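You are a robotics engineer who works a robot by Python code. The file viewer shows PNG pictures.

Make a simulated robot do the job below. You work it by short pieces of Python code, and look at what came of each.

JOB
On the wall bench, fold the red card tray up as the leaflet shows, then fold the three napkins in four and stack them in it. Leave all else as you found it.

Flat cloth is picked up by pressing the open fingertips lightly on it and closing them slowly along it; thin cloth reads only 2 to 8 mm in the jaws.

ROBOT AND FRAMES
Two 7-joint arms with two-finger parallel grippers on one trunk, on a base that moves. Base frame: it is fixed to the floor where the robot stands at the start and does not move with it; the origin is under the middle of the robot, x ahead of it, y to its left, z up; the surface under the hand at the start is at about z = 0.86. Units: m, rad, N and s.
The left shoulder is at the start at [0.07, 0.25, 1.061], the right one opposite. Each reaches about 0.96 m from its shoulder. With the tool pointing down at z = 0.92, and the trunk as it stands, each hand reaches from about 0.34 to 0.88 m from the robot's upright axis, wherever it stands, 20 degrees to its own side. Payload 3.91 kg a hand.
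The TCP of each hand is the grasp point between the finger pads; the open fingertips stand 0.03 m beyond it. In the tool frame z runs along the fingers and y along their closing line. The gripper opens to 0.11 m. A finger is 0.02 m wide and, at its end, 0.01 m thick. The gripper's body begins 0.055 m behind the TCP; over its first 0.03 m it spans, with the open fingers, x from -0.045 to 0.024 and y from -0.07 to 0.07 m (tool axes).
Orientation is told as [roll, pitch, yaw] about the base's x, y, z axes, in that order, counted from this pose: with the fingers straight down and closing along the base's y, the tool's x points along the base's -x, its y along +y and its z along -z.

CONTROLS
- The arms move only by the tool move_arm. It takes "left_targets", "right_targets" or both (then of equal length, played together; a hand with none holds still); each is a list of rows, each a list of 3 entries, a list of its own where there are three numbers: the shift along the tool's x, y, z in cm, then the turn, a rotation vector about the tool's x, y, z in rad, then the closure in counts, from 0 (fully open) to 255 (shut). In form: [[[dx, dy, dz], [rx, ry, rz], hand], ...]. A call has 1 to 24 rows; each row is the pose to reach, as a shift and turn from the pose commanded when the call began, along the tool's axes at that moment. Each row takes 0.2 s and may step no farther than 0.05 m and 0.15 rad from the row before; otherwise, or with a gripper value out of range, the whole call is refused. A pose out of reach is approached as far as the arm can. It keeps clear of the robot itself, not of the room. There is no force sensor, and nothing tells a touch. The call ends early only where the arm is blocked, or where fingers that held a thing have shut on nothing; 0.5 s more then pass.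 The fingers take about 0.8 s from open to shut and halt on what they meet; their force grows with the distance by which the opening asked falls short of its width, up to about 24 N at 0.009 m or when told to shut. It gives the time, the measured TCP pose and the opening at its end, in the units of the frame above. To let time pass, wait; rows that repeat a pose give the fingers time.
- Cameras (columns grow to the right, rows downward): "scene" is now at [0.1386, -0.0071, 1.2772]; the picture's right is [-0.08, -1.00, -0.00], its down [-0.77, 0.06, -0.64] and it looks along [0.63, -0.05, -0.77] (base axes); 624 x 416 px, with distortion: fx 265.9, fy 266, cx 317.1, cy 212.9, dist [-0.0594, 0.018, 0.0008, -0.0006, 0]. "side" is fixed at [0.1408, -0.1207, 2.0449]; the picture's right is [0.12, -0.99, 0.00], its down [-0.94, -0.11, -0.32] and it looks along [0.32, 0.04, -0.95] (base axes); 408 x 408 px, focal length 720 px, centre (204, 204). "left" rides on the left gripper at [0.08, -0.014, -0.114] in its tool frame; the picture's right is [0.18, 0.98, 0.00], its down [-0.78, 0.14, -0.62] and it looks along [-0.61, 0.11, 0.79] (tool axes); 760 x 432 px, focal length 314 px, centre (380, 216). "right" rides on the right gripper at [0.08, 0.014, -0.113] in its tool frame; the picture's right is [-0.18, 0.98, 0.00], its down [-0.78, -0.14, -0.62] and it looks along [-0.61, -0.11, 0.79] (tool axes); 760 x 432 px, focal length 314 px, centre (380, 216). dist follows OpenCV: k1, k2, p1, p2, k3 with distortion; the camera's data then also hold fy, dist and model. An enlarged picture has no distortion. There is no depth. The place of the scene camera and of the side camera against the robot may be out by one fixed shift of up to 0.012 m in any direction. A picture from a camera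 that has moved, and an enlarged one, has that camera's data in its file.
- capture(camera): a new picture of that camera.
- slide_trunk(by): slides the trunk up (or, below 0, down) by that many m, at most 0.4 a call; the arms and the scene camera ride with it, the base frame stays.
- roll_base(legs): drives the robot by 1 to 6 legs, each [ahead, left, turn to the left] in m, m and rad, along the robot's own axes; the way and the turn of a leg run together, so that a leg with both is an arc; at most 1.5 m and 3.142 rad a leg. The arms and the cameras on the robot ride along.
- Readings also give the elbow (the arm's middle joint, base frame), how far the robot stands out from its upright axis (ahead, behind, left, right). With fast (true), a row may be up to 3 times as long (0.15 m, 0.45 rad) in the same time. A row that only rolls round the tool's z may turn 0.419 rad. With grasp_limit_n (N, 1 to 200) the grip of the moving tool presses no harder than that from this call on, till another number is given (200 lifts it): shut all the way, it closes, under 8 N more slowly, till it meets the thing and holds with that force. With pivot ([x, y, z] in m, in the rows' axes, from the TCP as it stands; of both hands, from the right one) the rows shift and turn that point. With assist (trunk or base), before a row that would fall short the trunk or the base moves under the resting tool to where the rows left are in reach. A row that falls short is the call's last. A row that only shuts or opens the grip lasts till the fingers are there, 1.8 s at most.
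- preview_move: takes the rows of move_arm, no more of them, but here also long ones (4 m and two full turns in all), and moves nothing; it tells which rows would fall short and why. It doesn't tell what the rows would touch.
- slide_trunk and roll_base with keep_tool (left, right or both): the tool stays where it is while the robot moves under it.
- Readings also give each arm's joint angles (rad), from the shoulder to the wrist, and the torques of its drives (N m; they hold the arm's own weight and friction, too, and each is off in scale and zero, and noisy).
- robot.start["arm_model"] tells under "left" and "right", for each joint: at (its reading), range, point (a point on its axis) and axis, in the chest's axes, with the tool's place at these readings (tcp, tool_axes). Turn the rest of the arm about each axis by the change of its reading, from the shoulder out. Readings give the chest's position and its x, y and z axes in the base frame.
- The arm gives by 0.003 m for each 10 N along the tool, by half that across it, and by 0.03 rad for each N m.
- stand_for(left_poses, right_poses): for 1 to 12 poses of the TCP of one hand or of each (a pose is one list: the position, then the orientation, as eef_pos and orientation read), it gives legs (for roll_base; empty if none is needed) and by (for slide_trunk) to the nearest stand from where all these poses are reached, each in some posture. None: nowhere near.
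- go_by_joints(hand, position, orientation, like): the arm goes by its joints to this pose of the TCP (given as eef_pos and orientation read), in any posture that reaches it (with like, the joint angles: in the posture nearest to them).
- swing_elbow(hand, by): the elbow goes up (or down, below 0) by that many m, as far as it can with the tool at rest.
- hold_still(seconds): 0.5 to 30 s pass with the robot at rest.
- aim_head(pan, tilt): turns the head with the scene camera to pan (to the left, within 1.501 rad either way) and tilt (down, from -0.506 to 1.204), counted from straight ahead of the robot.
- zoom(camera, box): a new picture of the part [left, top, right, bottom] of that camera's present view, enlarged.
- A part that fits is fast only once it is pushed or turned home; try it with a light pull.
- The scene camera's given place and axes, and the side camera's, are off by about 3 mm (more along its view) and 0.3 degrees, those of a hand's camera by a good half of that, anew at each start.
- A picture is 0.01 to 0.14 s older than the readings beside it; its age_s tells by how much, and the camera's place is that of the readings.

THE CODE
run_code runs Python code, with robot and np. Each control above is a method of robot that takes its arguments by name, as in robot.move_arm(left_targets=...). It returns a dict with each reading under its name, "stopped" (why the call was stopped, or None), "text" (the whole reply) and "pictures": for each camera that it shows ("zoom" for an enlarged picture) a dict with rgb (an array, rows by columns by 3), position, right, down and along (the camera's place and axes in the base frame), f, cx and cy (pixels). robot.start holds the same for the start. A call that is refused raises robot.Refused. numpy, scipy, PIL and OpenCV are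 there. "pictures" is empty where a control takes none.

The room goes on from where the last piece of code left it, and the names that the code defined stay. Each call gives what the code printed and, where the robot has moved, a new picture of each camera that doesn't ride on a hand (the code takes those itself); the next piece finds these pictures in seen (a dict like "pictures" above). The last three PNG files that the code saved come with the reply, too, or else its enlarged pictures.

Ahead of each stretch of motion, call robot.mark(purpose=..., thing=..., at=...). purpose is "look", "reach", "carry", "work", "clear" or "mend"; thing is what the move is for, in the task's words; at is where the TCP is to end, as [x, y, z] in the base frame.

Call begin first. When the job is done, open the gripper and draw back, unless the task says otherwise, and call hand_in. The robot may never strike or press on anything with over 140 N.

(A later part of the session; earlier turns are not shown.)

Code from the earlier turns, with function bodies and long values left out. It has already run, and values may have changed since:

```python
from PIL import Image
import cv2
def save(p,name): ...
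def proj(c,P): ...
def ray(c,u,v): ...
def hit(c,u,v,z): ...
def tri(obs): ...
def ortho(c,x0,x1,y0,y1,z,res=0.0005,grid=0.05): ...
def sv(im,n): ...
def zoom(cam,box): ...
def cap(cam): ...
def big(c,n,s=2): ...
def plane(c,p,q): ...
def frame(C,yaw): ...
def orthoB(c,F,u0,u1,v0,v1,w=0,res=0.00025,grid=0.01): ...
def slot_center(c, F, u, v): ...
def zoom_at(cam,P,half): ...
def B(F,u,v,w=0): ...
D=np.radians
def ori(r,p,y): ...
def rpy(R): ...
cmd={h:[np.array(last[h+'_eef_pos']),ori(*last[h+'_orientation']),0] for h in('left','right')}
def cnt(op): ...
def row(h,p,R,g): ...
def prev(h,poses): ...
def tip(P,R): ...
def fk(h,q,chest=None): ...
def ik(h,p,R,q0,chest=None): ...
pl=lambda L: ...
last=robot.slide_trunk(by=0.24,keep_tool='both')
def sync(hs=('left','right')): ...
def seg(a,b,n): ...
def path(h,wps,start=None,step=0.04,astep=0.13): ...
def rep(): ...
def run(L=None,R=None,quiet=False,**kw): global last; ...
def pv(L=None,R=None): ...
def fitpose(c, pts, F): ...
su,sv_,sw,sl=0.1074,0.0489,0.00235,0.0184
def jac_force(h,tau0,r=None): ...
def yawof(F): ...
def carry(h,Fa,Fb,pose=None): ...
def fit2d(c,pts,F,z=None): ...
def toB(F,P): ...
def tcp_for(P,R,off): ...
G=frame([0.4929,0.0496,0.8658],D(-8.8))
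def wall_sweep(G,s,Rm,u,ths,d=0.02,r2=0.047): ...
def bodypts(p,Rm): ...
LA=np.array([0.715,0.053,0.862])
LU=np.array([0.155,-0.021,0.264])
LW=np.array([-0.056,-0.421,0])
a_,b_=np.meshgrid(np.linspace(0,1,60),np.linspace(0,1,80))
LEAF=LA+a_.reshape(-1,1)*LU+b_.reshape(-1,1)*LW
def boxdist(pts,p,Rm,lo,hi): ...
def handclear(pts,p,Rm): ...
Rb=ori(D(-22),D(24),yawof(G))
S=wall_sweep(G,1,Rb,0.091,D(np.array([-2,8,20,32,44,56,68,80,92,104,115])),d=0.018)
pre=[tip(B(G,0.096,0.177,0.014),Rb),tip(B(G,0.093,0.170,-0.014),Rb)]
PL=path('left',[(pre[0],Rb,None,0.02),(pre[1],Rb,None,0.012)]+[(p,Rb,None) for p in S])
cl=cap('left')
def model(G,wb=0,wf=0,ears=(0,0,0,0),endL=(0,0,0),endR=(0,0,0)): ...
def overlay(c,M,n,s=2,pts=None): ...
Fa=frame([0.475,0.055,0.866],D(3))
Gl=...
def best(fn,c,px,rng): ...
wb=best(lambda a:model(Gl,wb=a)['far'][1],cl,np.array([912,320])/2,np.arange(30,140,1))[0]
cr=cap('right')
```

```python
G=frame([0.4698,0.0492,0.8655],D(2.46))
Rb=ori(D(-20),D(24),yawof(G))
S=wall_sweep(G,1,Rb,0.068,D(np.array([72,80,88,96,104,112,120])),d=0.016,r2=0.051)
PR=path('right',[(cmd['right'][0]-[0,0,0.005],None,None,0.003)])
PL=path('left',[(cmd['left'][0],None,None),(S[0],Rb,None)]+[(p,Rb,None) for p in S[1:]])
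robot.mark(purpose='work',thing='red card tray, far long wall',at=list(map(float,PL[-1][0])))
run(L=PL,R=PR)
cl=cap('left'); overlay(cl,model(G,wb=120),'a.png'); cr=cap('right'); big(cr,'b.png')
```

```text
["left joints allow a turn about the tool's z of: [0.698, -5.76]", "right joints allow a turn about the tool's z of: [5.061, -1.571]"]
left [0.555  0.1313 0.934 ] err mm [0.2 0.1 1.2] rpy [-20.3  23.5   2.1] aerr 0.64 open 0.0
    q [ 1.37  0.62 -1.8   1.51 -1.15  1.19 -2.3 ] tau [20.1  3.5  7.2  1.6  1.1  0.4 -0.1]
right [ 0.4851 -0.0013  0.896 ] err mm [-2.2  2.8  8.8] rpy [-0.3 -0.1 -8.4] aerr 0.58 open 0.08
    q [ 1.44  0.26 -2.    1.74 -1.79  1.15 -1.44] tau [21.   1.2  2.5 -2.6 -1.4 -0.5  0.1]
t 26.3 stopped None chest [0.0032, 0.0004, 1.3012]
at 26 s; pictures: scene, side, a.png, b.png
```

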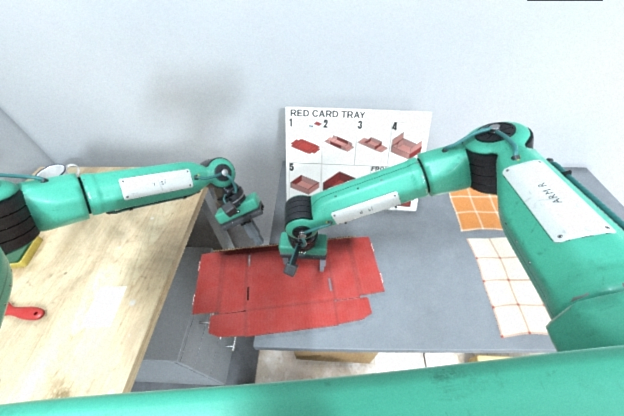

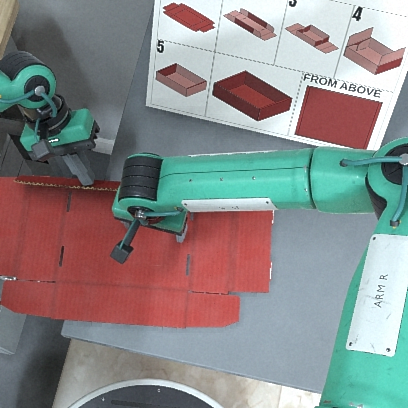

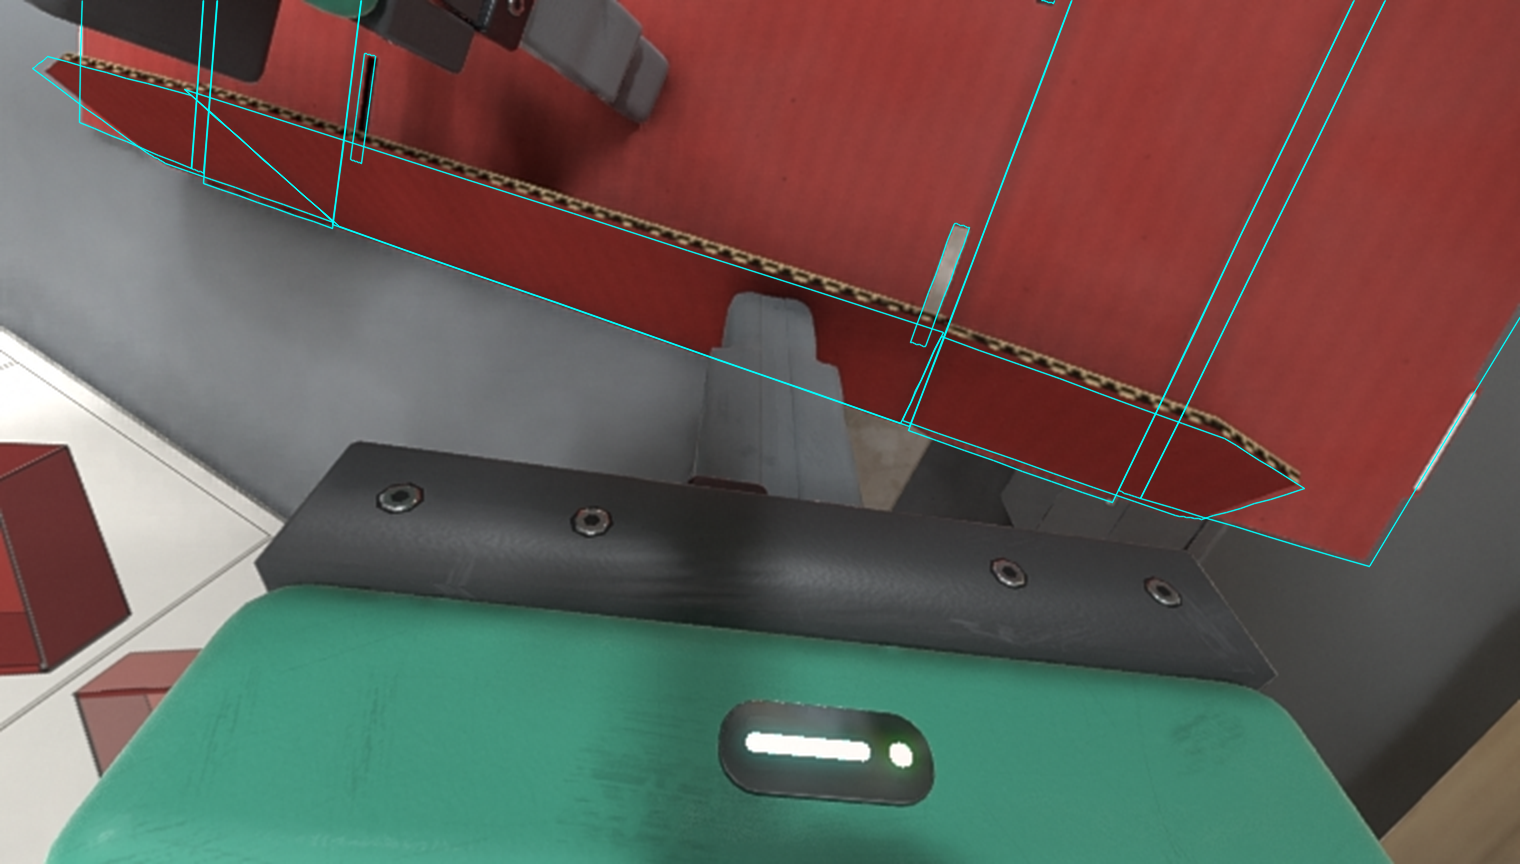

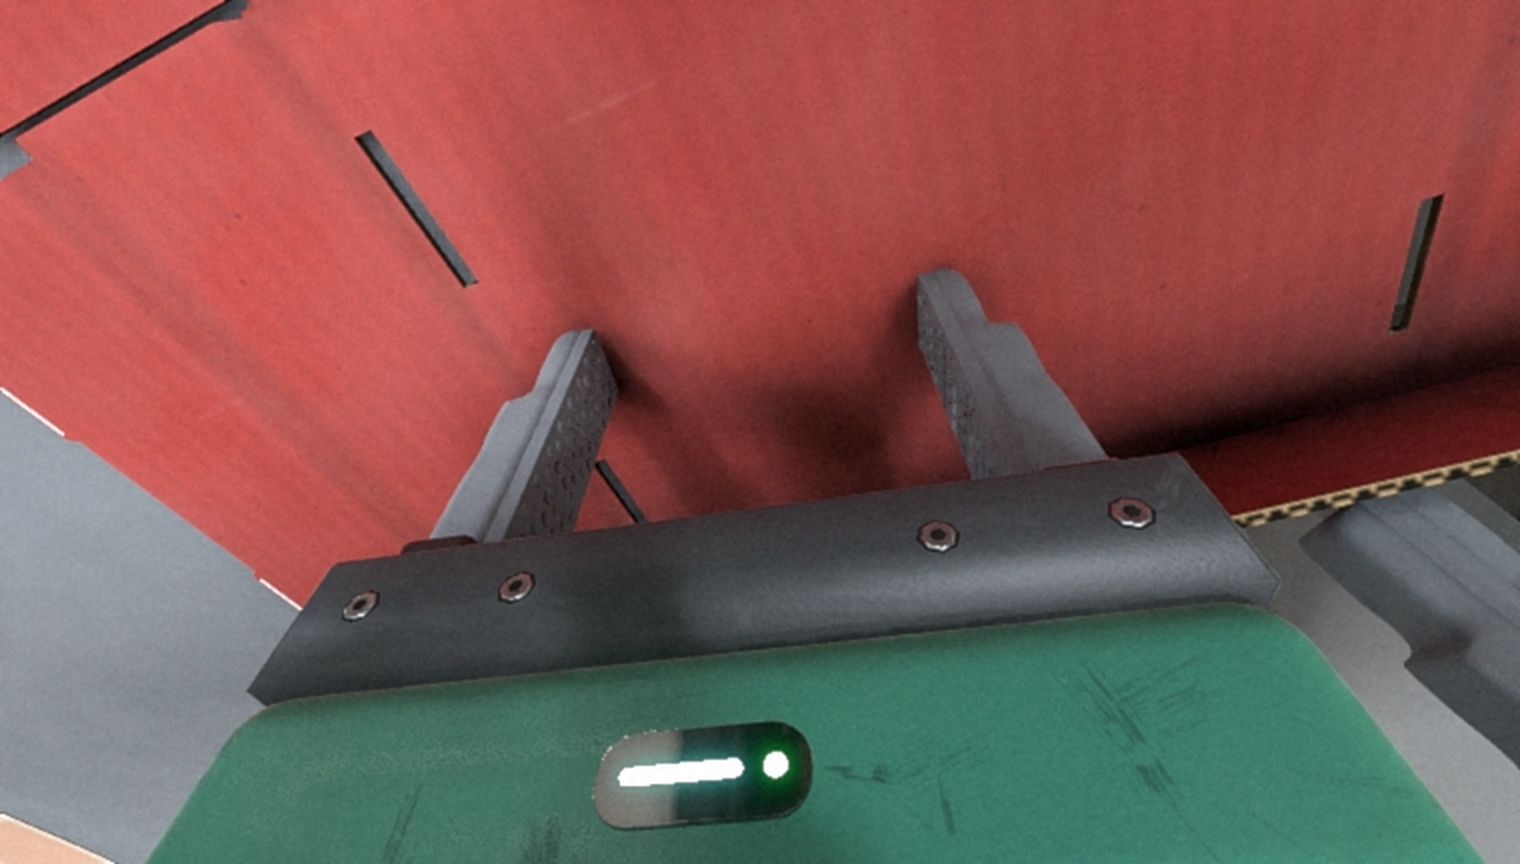

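```python
S=wall_sweep(G,1,Rb,0.068,D(np.array([108,94,80])),d=0.016,r2=0.051)
robot.mark(purpose='clear',thing='red card tray, far long wall',at=list(map(float,S[-1])))
run(L=path('left',[(p,Rb,None) for p in S]))
cl=cap('left'); overlay(cl,model(G,wb=90),'a.png')
```

```text
["left joints allow a turn about the tool's z of: [0.698, -5.76]"]
left [0.5877 0.1327 0.937 ] err mm [-1.4  0.   1.1] rpy [-20.2  23.8   2.1] aerr 0.39 open 0.0
    q [ 1.37  0.57 -1.78  1.38 -1.12  1.25 -2.37] tau [23.2  3.8  8.3  1.3  0.8  0.  -0.2]
right [ 0.4852 -0.0013  0.896 ] err mm [-2.1  2.8  8.8] rpy [-0.3 -0.1 -8.4] aerr 0.58 open 0.08
    q [ 1.44  0.26 -2.    1.74 -1.79  1.15 -1.44] tau [21.1  1.2  2.4 -2.5 -1.4 -0.4  0.1]
t 27.4 stopped None chest [0.0031, 0.0003, 1.3012]
at 27 s; pictures: scene, side, a.png
```

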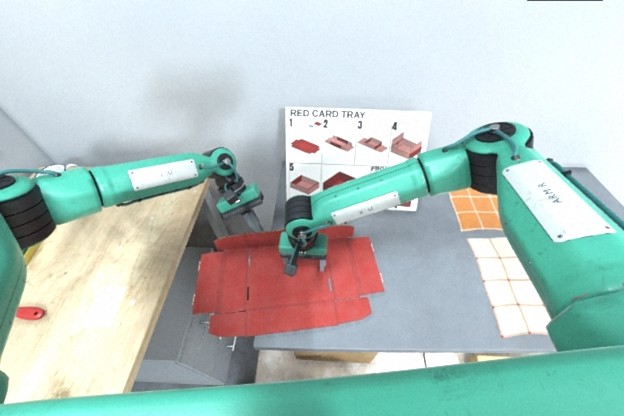

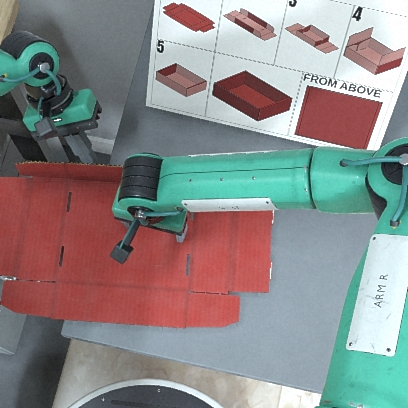

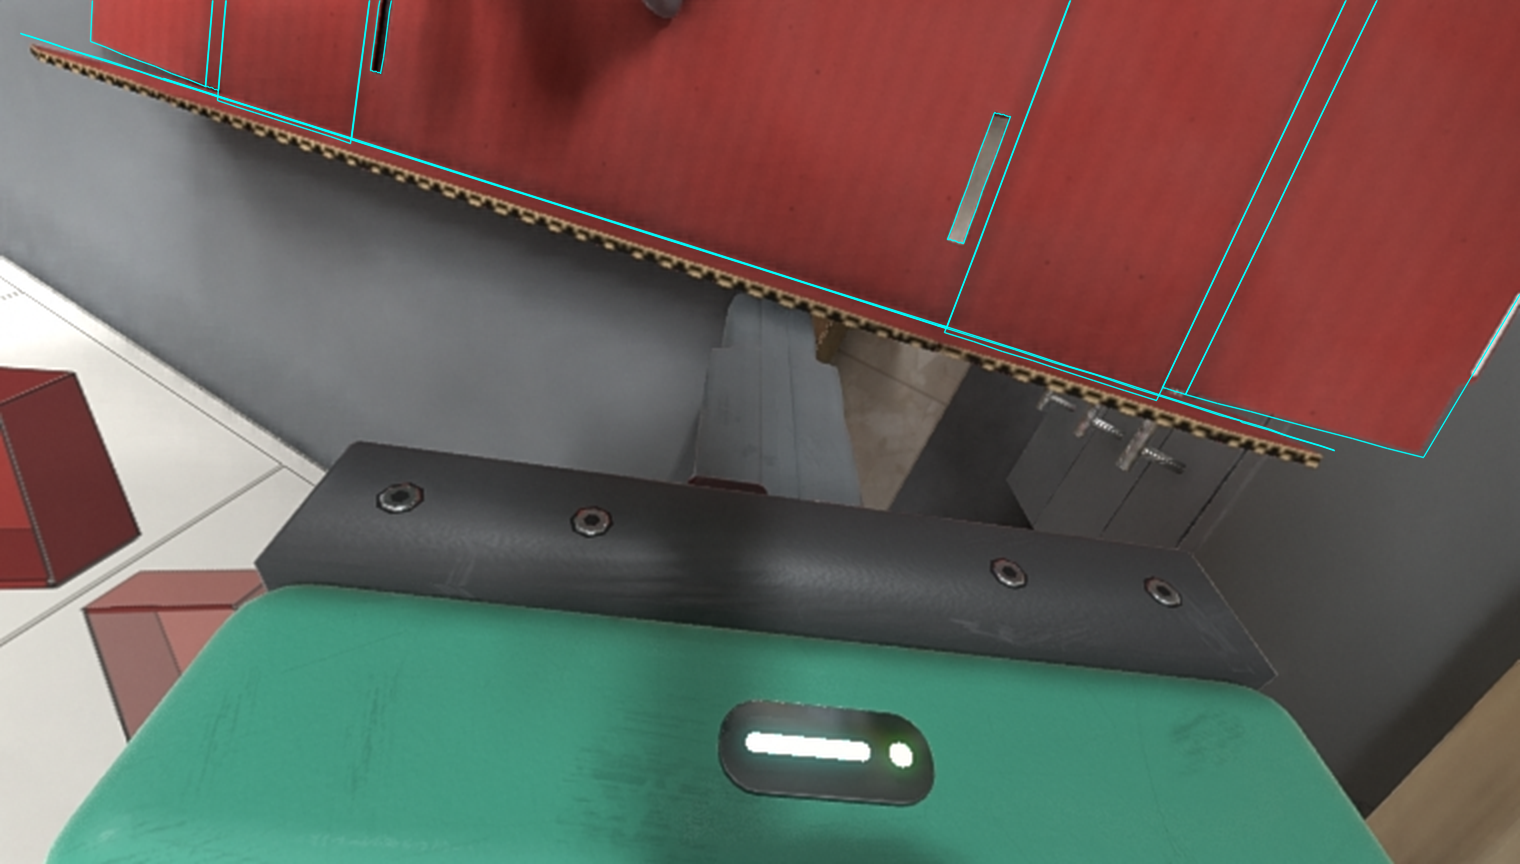

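```python
p=cmd['left'][0]+0.02*G[2]+[0,0,0.0]
robot.mark(purpose='clear',thing='red card tray, far long wall',at=list(map(float,p)))
run(L=path('left',[(p,Rb,None,0.012)]))
cl=cap('left'); overlay(cl,model(G,wb=80),'a.png')
```

```text
["left joints allow a turn about the tool's z of: [0.524, -5.76]"]
left [0.6086 0.1332 0.9359] err mm [-0.5 -0.3 -0. ] rpy [-20.2  23.8   2.1] aerr 0.39 open 0.0
    q [ 1.36  0.53 -1.76  1.29 -1.11  1.28 -2.41] tau [24.1  2.9  9.4  0.2  0.8 -0.1 -0.1]
right [ 0.4852 -0.0013  0.896 ] err mm [-2.1  2.8  8.8] rpy [-0.3 -0.1 -8.4] aerr 0.58 open 0.08
    q [ 1.44  0.26 -2.    1.74 -1.79  1.15 -1.44] tau [21.3  1.1  2.5 -2.2 -1.2 -0.4  0.1]
t 28.8 stopped None chest [0.003, 0.0004, 1.3012]
at 29 s; pictures: scene, side, a.png
```

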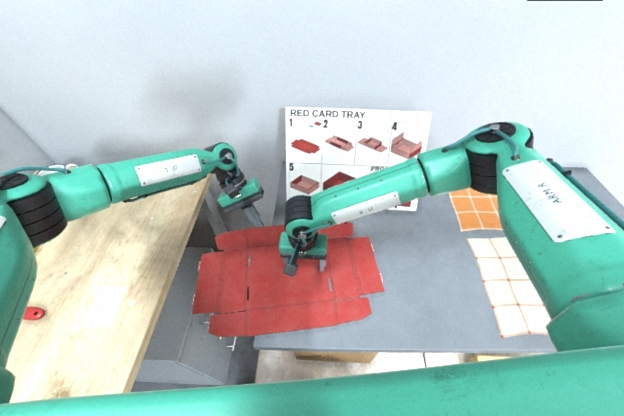

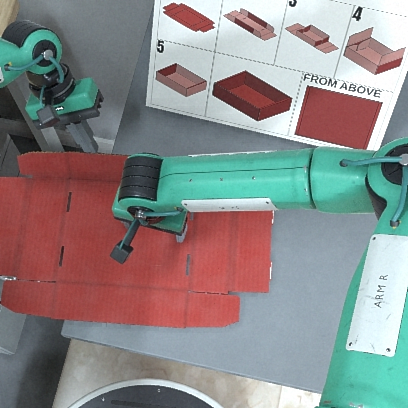

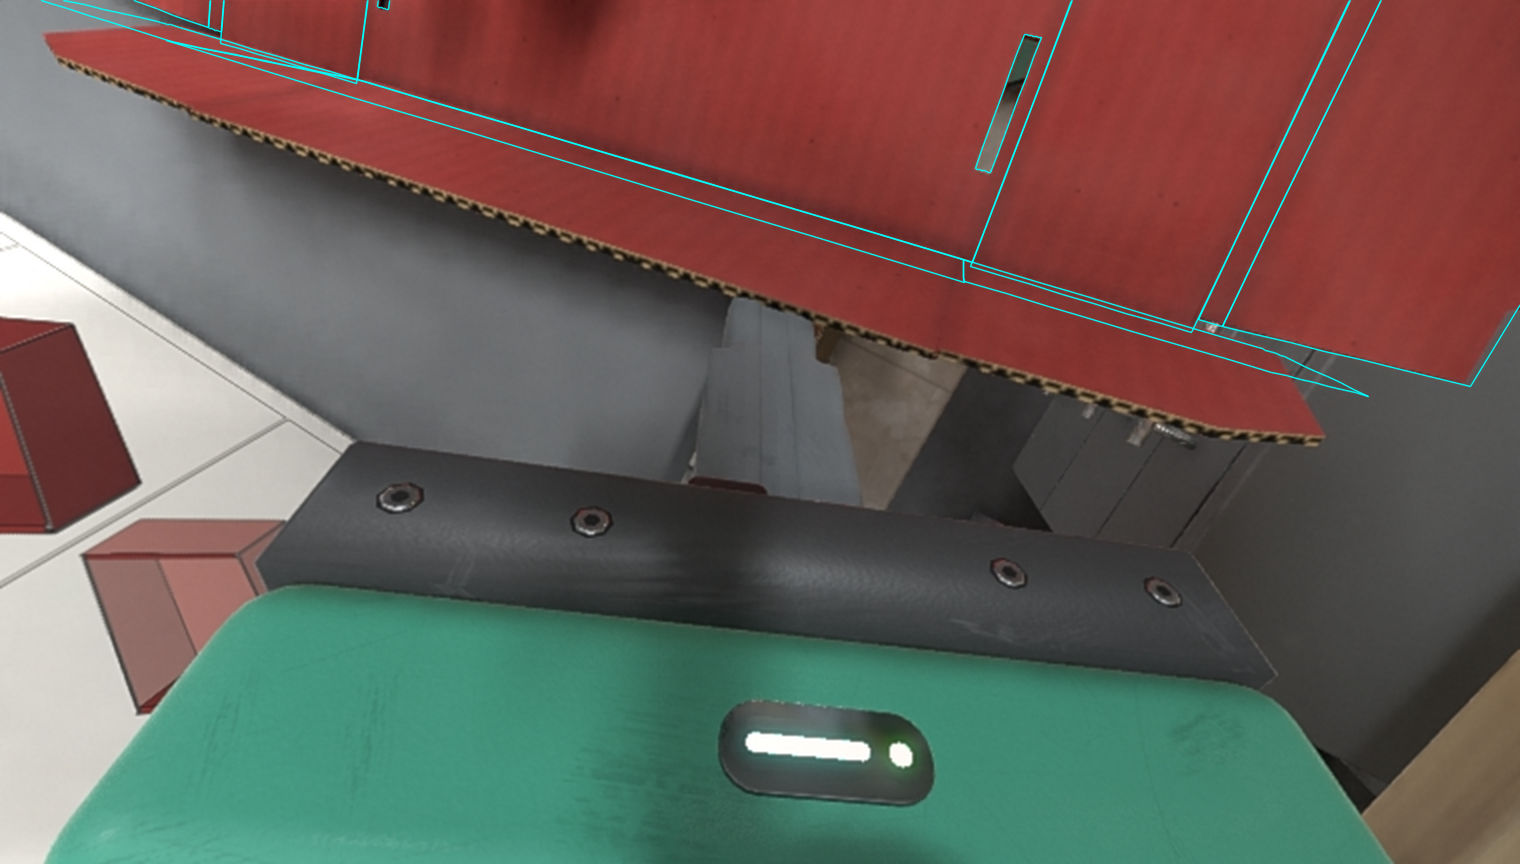

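```python
print(best(lambda a:model(G,wb=a)['far'][1],cl,np.array([936,352])/2,np.arange(30,140,1)))
print('L tip',toB(G,np.array(last['left_eef_pos'])+0.03*cmd['left'][1][:,2]).round(4))
big(zoom('left',[320,110,450,184]),'a.png'); big(zoom('side',[50,110,130,190]),'b.png'); big(zoom('scene',[215,190,305,250]),'c.png')
```

```text
(np.int64(65), np.float64(0.2))
L tip [0.0677 0.1308 0.0446]
at 29 s; pictures: a.png, b.png, c.png
```

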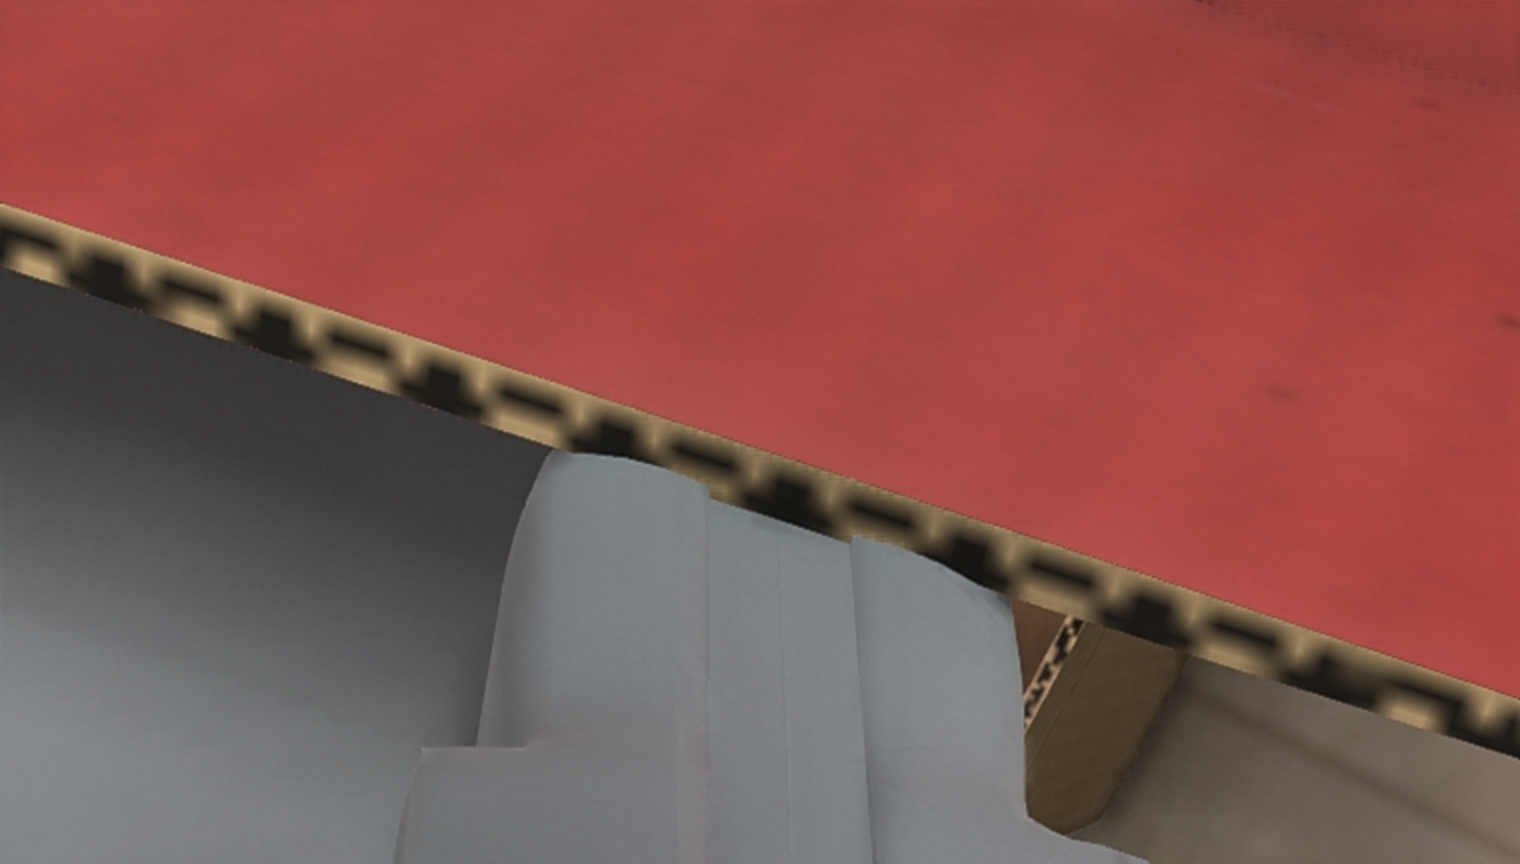

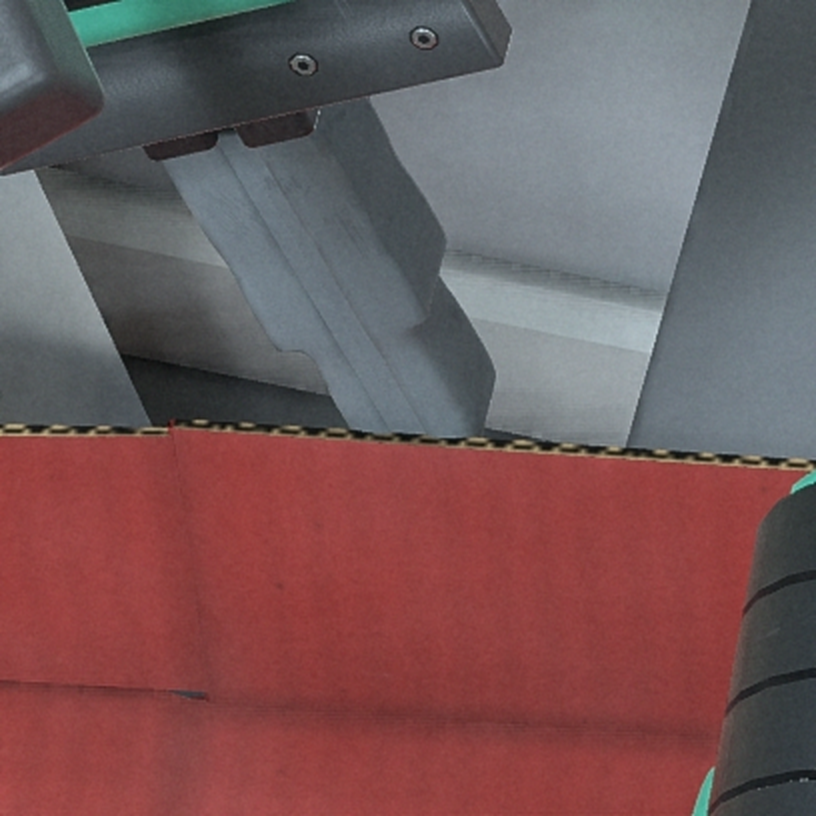

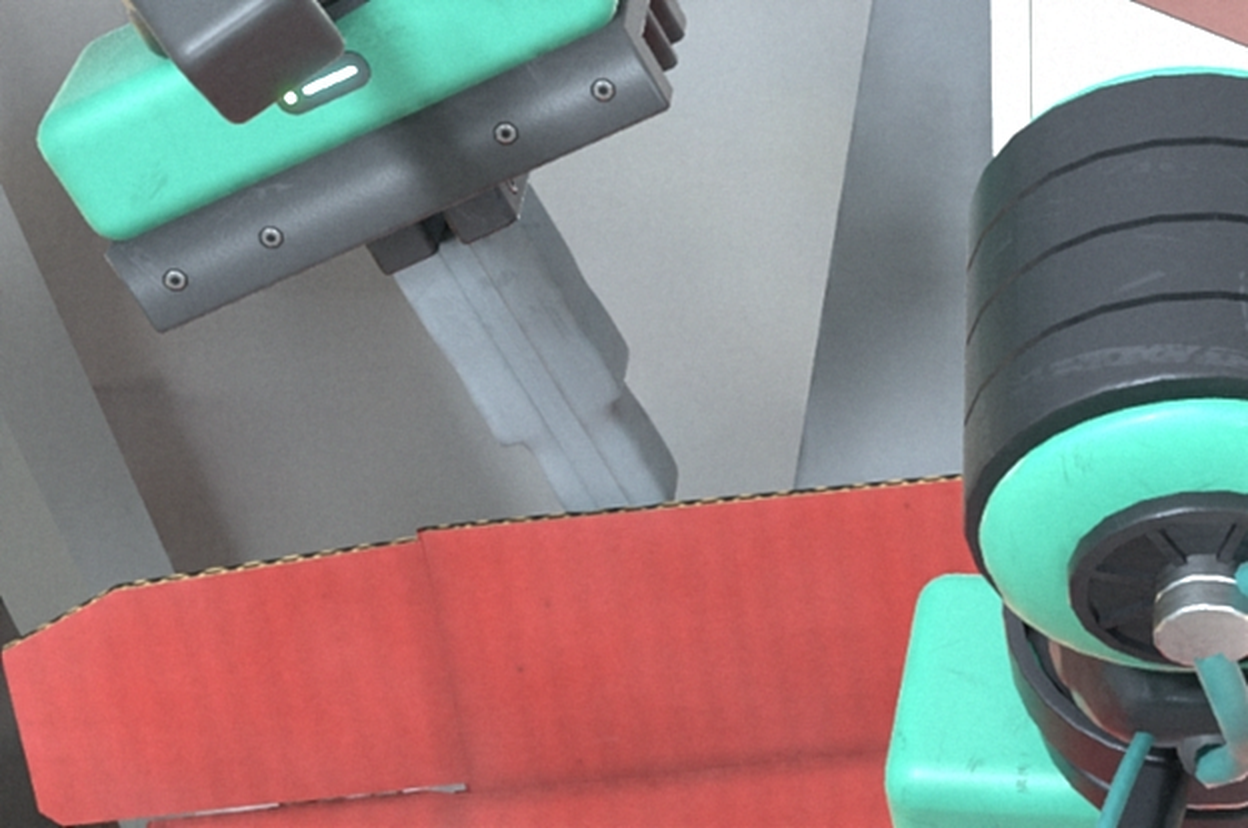

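```python
p=tip(B(G,0.072,0.165,0.030),Rb)
robot.mark(purpose='clear',thing='red card tray, far long wall',at=list(map(float,p)))
run(L=path('left',[(p,Rb,None,0.014)]))
cl=cap('left'); overlay(cl,model(G,wb=50),'a.png')
```

```text
["left joints allow a turn about the tool's z of: [0.524, -5.76]"]
left [0.6425 0.1382 0.9212] err mm [-0.1 -0.8 -0.1] rpy [-20.3  23.9   2. ] aerr 0.44 open 0.0
    q [ 1.33  0.46 -1.74  1.11 -1.09  1.34 -2.51] tau [25.8  3.5  7.7 -0.1  0.8 -0.2 -0. ]
right [ 0.4853 -0.0013  0.896 ] err mm [-2.   2.8  8.8] rpy [-0.3 -0.1 -8.4] aerr 0.58 open 0.08
    q [ 1.44  0.26 -1.99  1.74 -1.79  1.15 -1.44] tau [21.1  0.6  2.3 -2.6 -1.3 -0.3  0.2]
t 29.8 stopped None chest [0.0033, 0.0002, 1.3013]
at 30 s; pictures: scene, side, a.png
```

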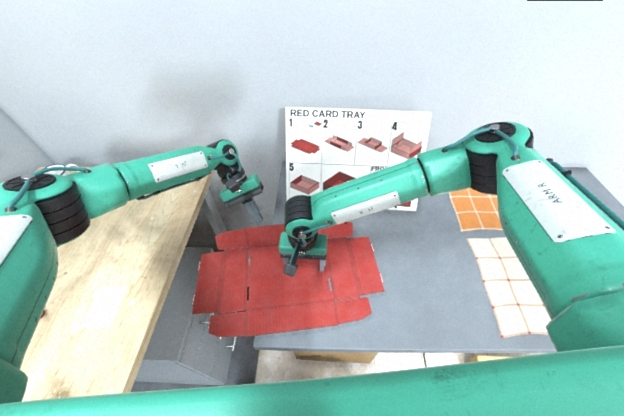

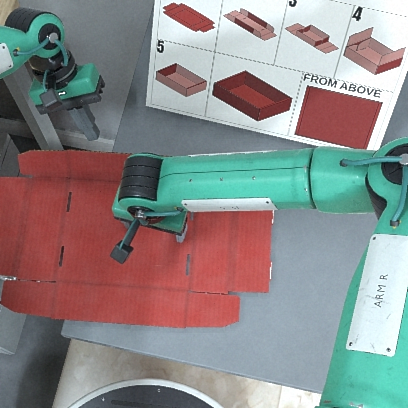

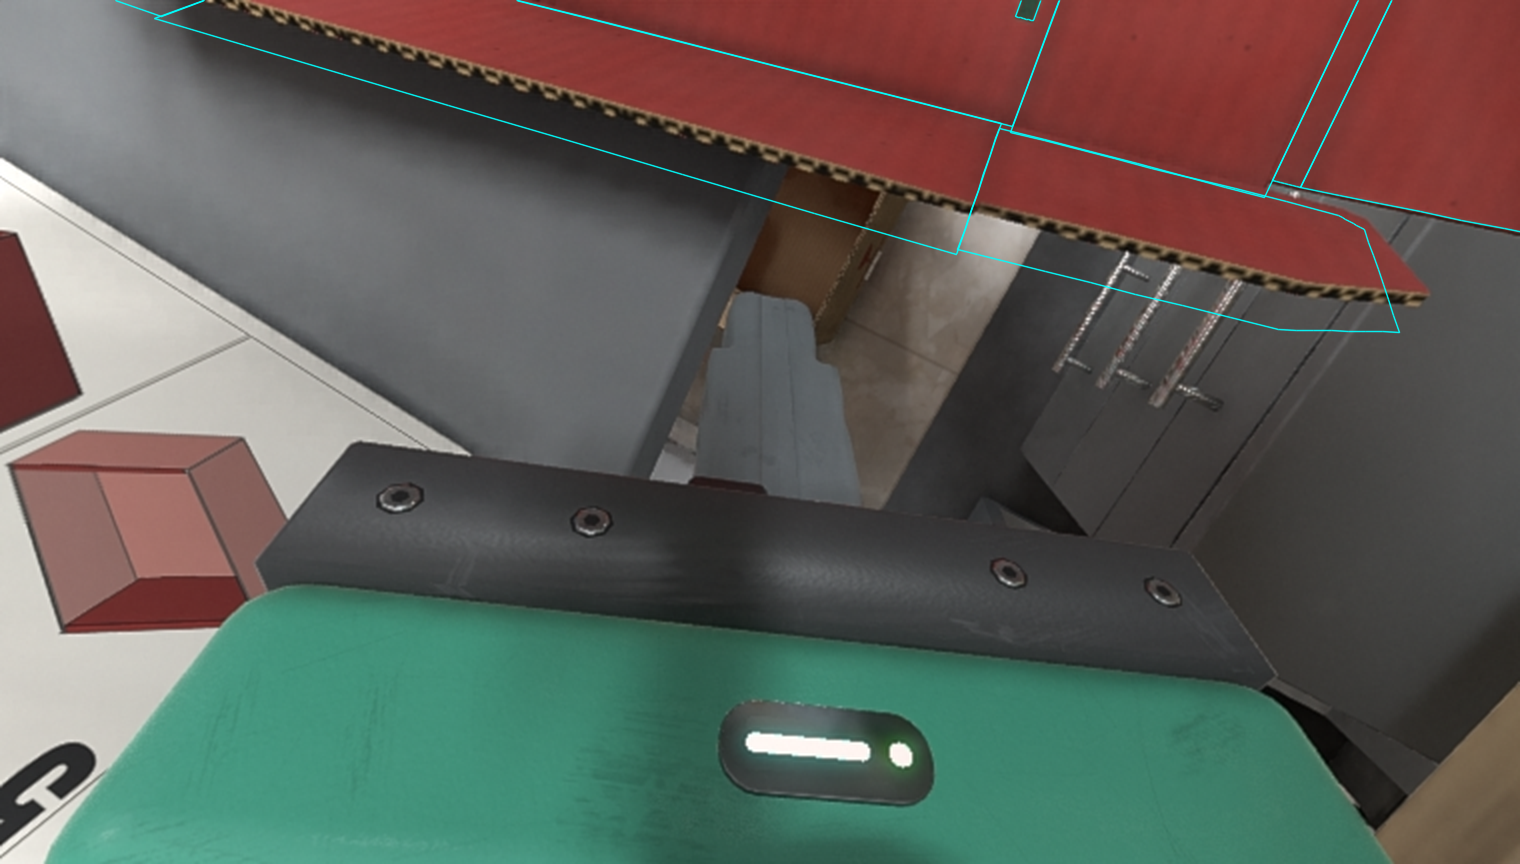

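```python
TIPC=np.array([[x,y,0.03] for x in(-0.009,0.009) for y in(-0.008,0.008)])
def press_tcp(hinge,e,n,r,Rm,tipc=TIPC,t=0.002):
    """TCP that puts the leading tip corner on a panel's outer face: e along the panel, n its outer normal"""
    c=tipc@Rm.T; dep=(c@n).min()
    wgt=np.exp(-(c@n-dep)/0.002); lead=(c*wgt[:,None]).sum(0)/wgt.sum()
    lead=lead+(dep-lead@n)*n
    return hinge+r*e+t*n-lead
Z=np.array([0,0,1.])
def wallp(G,s,th,u,r,Rm):
    th=D(th); return press_tcp(B(G,u,s*0.0925),s*np.cos(th)*G[2]+np.sin(th)*Z,s*np.sin(th)*G[2]-np.cos(th)*Z,r,Rm)
Rb=ori(D(-18),D(22),yawof(G))
robot.mark(purpose='work',thing='red card tray, far long wall',at=list(map(float,wallp(G,1,170,0.085,0.047,Rb))))
for ths in ([62,78,94,110,124,138],[146,153],[160,165],[171]):
    ok=run(L=path('left',[(wallp(G,1,t,0.086,0.047,Rb),Rb,None) for t in ths]),quiet=True)
    e=(np.array(last['left_eef_pos'])-cmd['left'][0])*1000
    print(ths[-1],e.round(1),np.round(last['left_joint torques'],1))
    if not ok or np.linalg.norm(e)>4: break
rep()
cl=cap('left'); overlay(cl,model(G,wb=ths[-1]),'a.png'); cr=cap('right'); big(cr,'b.png')
```

```text
138 [2.1 0.9 0.9] [19.   1.4  7.4  4.8  1.6  0.5  0.1]
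153 [4.6 2.  4. ] [14.2  0.   4.9  5.2  2.2  0.9 -0. ]
left [0.537  0.1428 0.9205] err mm [4.6 2.  4. ] rpy [-17.9  21.1   2.7] aerr 0.94 open 0.0
    q [ 1.37  0.66 -1.83  1.59 -1.23  1.14 -2.25] tau [14.2  0.   4.9  5.2  2.2  0.9 -0. ]
right [ 0.4843 -0.0013  0.8961] err mm [-3.   2.8  8.9] rpy [-0.3  0.  -7.8] aerr 1.1 open 0.0803
    q [ 1.44  0.26 -2.    1.74 -1.79  1.15 -1.45] tau [22.3  1.   2.9 -4.  -1.6 -0.5  0.3]
t 32.4 stopped None chest [0.0035, 0.0007, 1.3008]
at 33 s; pictures: scene, side, a.png, b.png
```

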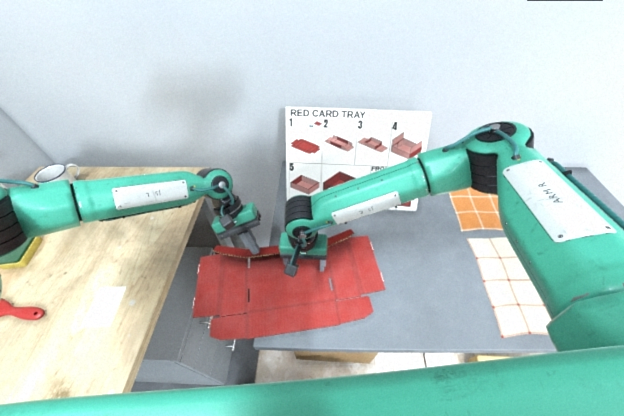

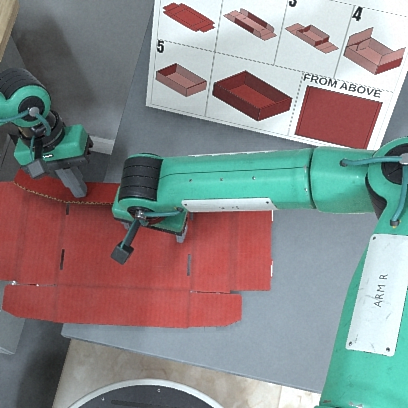

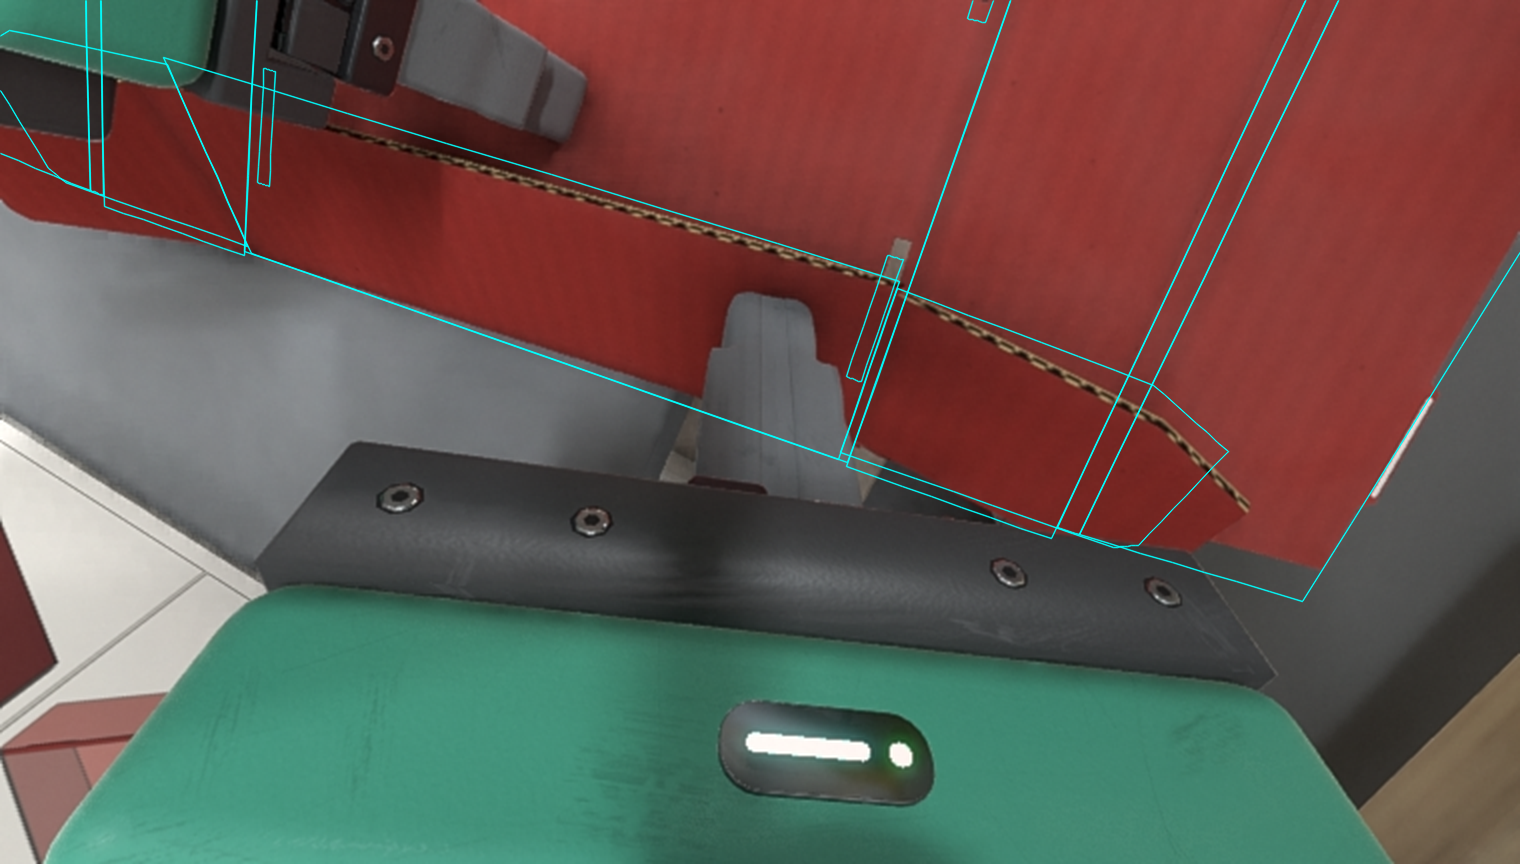

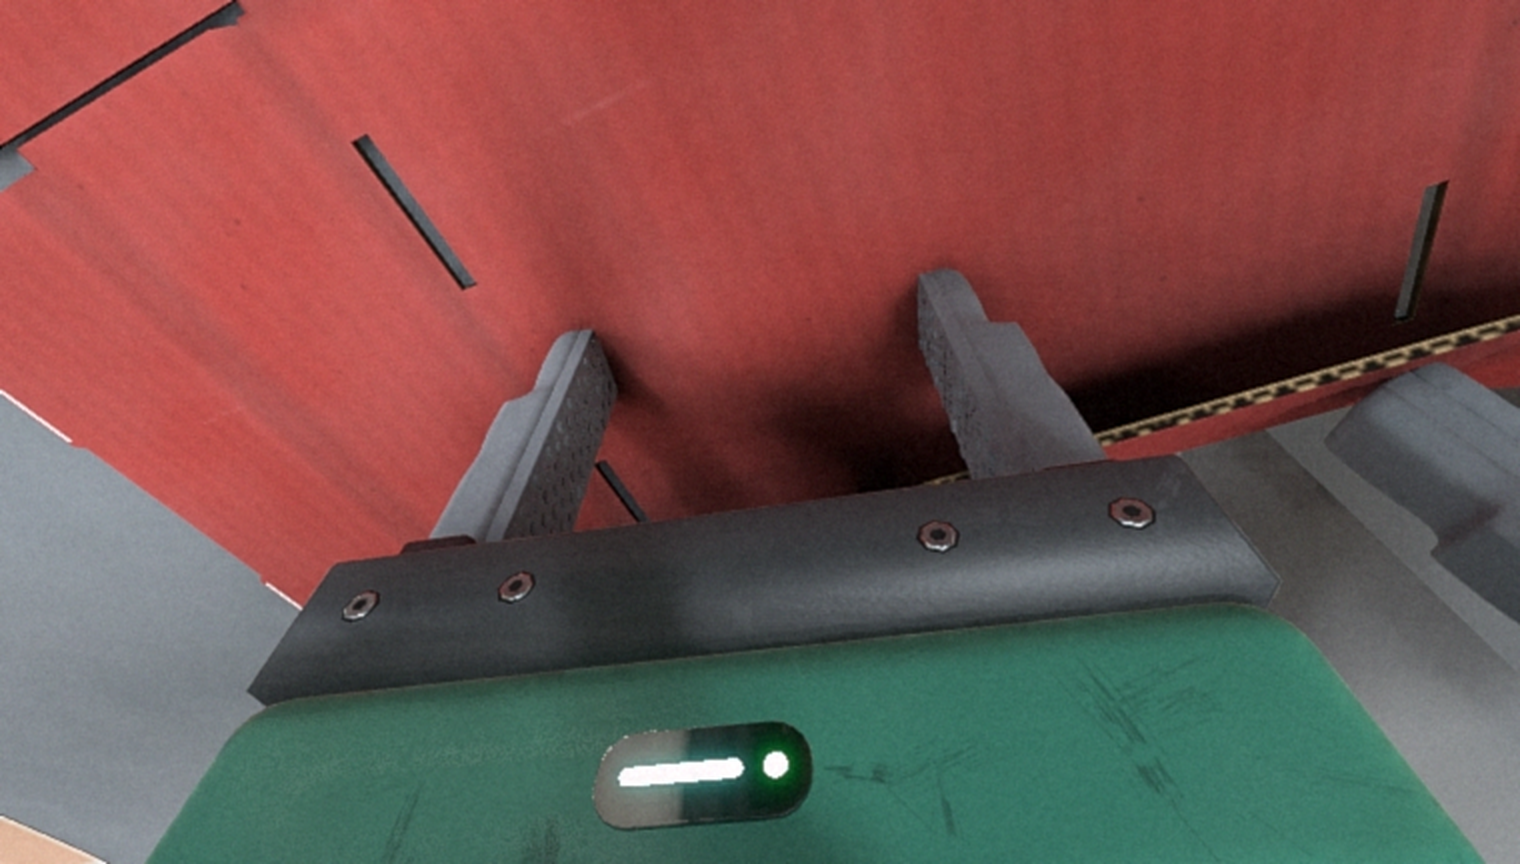

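```python
Ga=fit2d(cl,[(su,sv_-sl,0,902/2,239/2),(0.2455,0.087,0,1322/2,568/2),(0.247,0.0345,0,1429/2,399/2),(0.247,0.0635,0,1373/2,497/2)],G,z=0.8655)
print(best(lambda a:model(Ga,wb=a)['far'][1],cl,np.array([900,281])/2,np.arange(30,180,1)))
P=path('left',[(wallp(G,1,t,0.086,0.047,Rb),Rb,None) for t in (138,120,100,80,58)])
robot.mark(purpose='clear',thing='red card tray, far long wall',at=list(map(float,P[-1][0])))
run(L=P)
cl=cap('left'); overlay(cl,model(Ga,wb=75),'a.png')
```

```text
fit [0.4675 0.0472 0.8655] 4.05 res [-2.3 -1.1 -0.2  2.8  2.  -1.8 -0.3  0.8]
(np.int64(144), np.float64(2.5))
["left joints allow a turn about the tool's z of: [0.524, -5.76]"]
left [0.6033 0.1518 0.926 ] err mm [-0.4 -0.1 -0.7] rpy [-18.1  22.    2.4] aerr 0.1 open 0.0
    q [ 1.38  0.56 -1.81  1.33 -1.13  1.25 -2.41] tau [25.1  3.2  9.4 -0.6  0.6 -0.2 -0.2]
right [ 0.4844 -0.0013  0.8961] err mm [-2.9  2.8  8.9] rpy [-0.3 -0.1 -7.8] aerr 1.1 open 0.0803
    q [ 1.45  0.26 -1.99  1.75 -1.79  1.15 -1.45] tau [21.   0.8  2.6 -3.  -1.2 -0.4  0.4]
t 34.3 stopped None chest [0.0033, 0.0005, 1.2991]
at 34 s; pictures: scene, side, a.png
```

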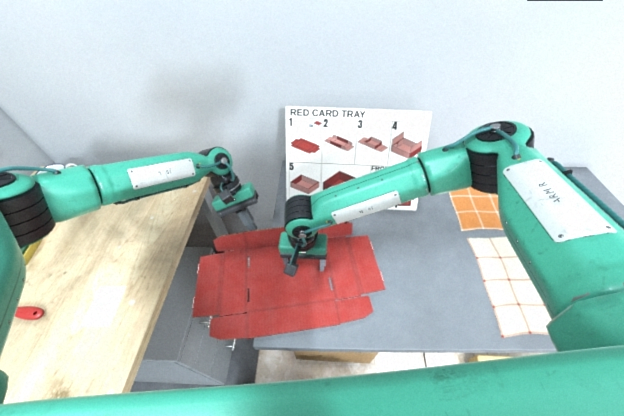

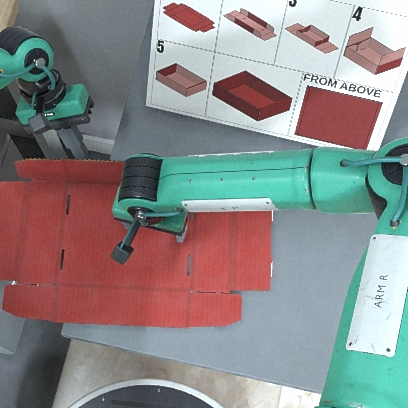

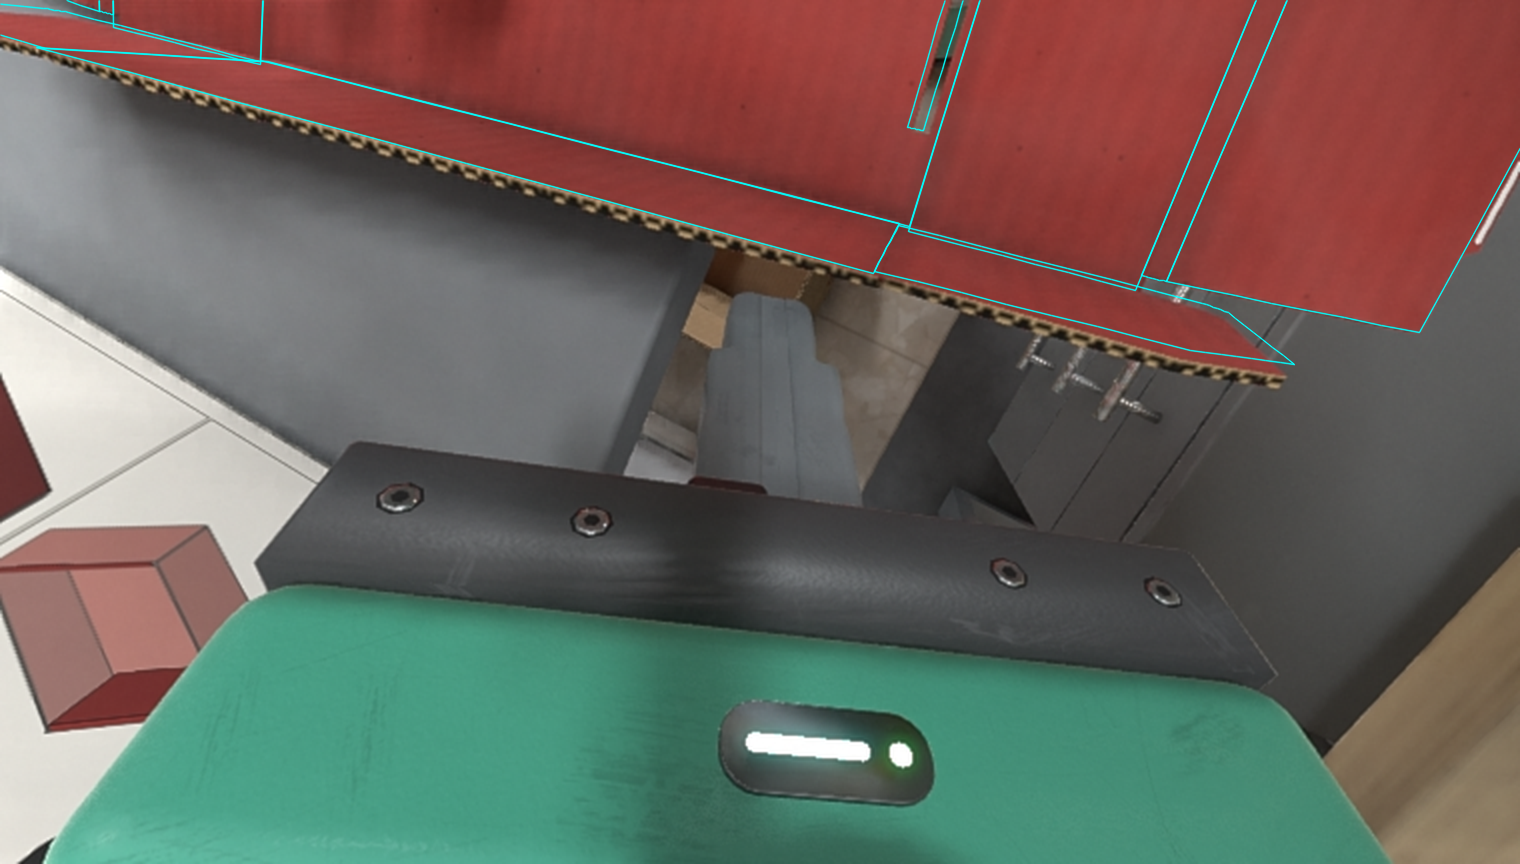

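```python
HB=[([-0.045,-0.07,-0.12],[0.024,0.07,-0.055]),([-0.05,-0.05,-0.24],[0.05,0.05,-0.12]),([0.04,-0.035,-0.155],[0.115,0.035,-0.105])]
def handpts(p,Rm,n=6):
    out=[]
    for lo,hi in HB:
        g=np.stack(np.meshgrid(*[np.linspace(a,b,n) for a,b in zip(lo,hi)]),-1).reshape(-1,3); out.append(p+g@Rm.T)
    return np.concatenate(out)
def hclear(pts,p,Rm): return min(boxdist(pts,p,Rm,lo,hi) for lo,hi in HB)
def hh(PL,PR):
    n=max(len(PL),len(PR)); PL=PL+[PL[-1]]*(n-len(PL)); PR=PR+[PR[-1]]*(n-len(PR))
    return np.array([hclear(handpts(a[0],a[1]),b[0],b[1]) for a,b in zip(PL,PR)]).round(3)
G=Ga
Rn=ori(D(-10),0,yawof(G)); Rn2=ori(D(-10),D(-4),D(-10))
Rm_=ori(D(-14),D(10),yawof(G))
st=B(G,0.094,0.085,0.008)
d1=np.array([np.cos(D(1)),np.sin(D(1)),0]); d2=np.array([np.cos(D(-7)),np.sin(D(-7)),0])
PL=path('left',[(tip(B(G,0.092,0.132,0.078),Rm_),Rm_,None,0.03),(tip(B(G,0.094,0.08,0.075),Rn),Rn,None,0.03),(tip(B(G,0.094,0.074,0.008),Rn),Rn,None,0.025),(tip(st+0.035*d1,Rn),Rn,None,0.012),(tip(st+0.035*d1+0.035*d2,Rn2),Rn2,None,0.012)])
PR=path('right',[(np.array(last['right_eef_pos'])+[0,-0.001,0.005],None,None,0.004)])
print(hh(PL,PR)); pv(PL)
robot.mark(purpose='mend',thing='red card tray',at=list(map(float,PL[-1][0])))
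run(L=PL,R=PR)
cl=cap('left'); big(cl,'a.png'); cr=cap('right'); big(cr,'b.png')
```

```text
[0.074 0.071 0.046 0.032 0.027 0.027 0.026 0.028 0.031 0.033 0.038 0.042
 0.046 0.051]
left 14 every row is in reach
["left joints allow a turn about the tool's z of: [0.524, -5.411]", "right joints allow a turn about the tool's z of: [5.061, -1.571]"]
left [0.6135 0.1482 0.9029] err mm [-0.8 -0.6 -0.1] rpy [-10.2  -4.2 -10.1] aerr 0.33 open 0.0
    q [ 1.44  0.59 -1.94  1.56 -1.61  0.95 -2.34] tau [23.4  2.5  8.6 -0.5  0.2 -0.4 -0.1]
right [ 0.4838 -0.0025  0.9014] err mm [-0.6 -0.2  0.3] rpy [ 0.  -0.2 -8.7] aerr 0.22 open 0.08
    q [ 1.45  0.27 -1.99  1.76 -1.8   1.16 -1.42] tau [30.2 -0.1  7.2  2.6  0.1 -0.   0. ]
t 38.3 stopped None chest [0.0058, 0.0007, 1.3017]
at 38 s; pictures: scene, side, a.png, b.png
```

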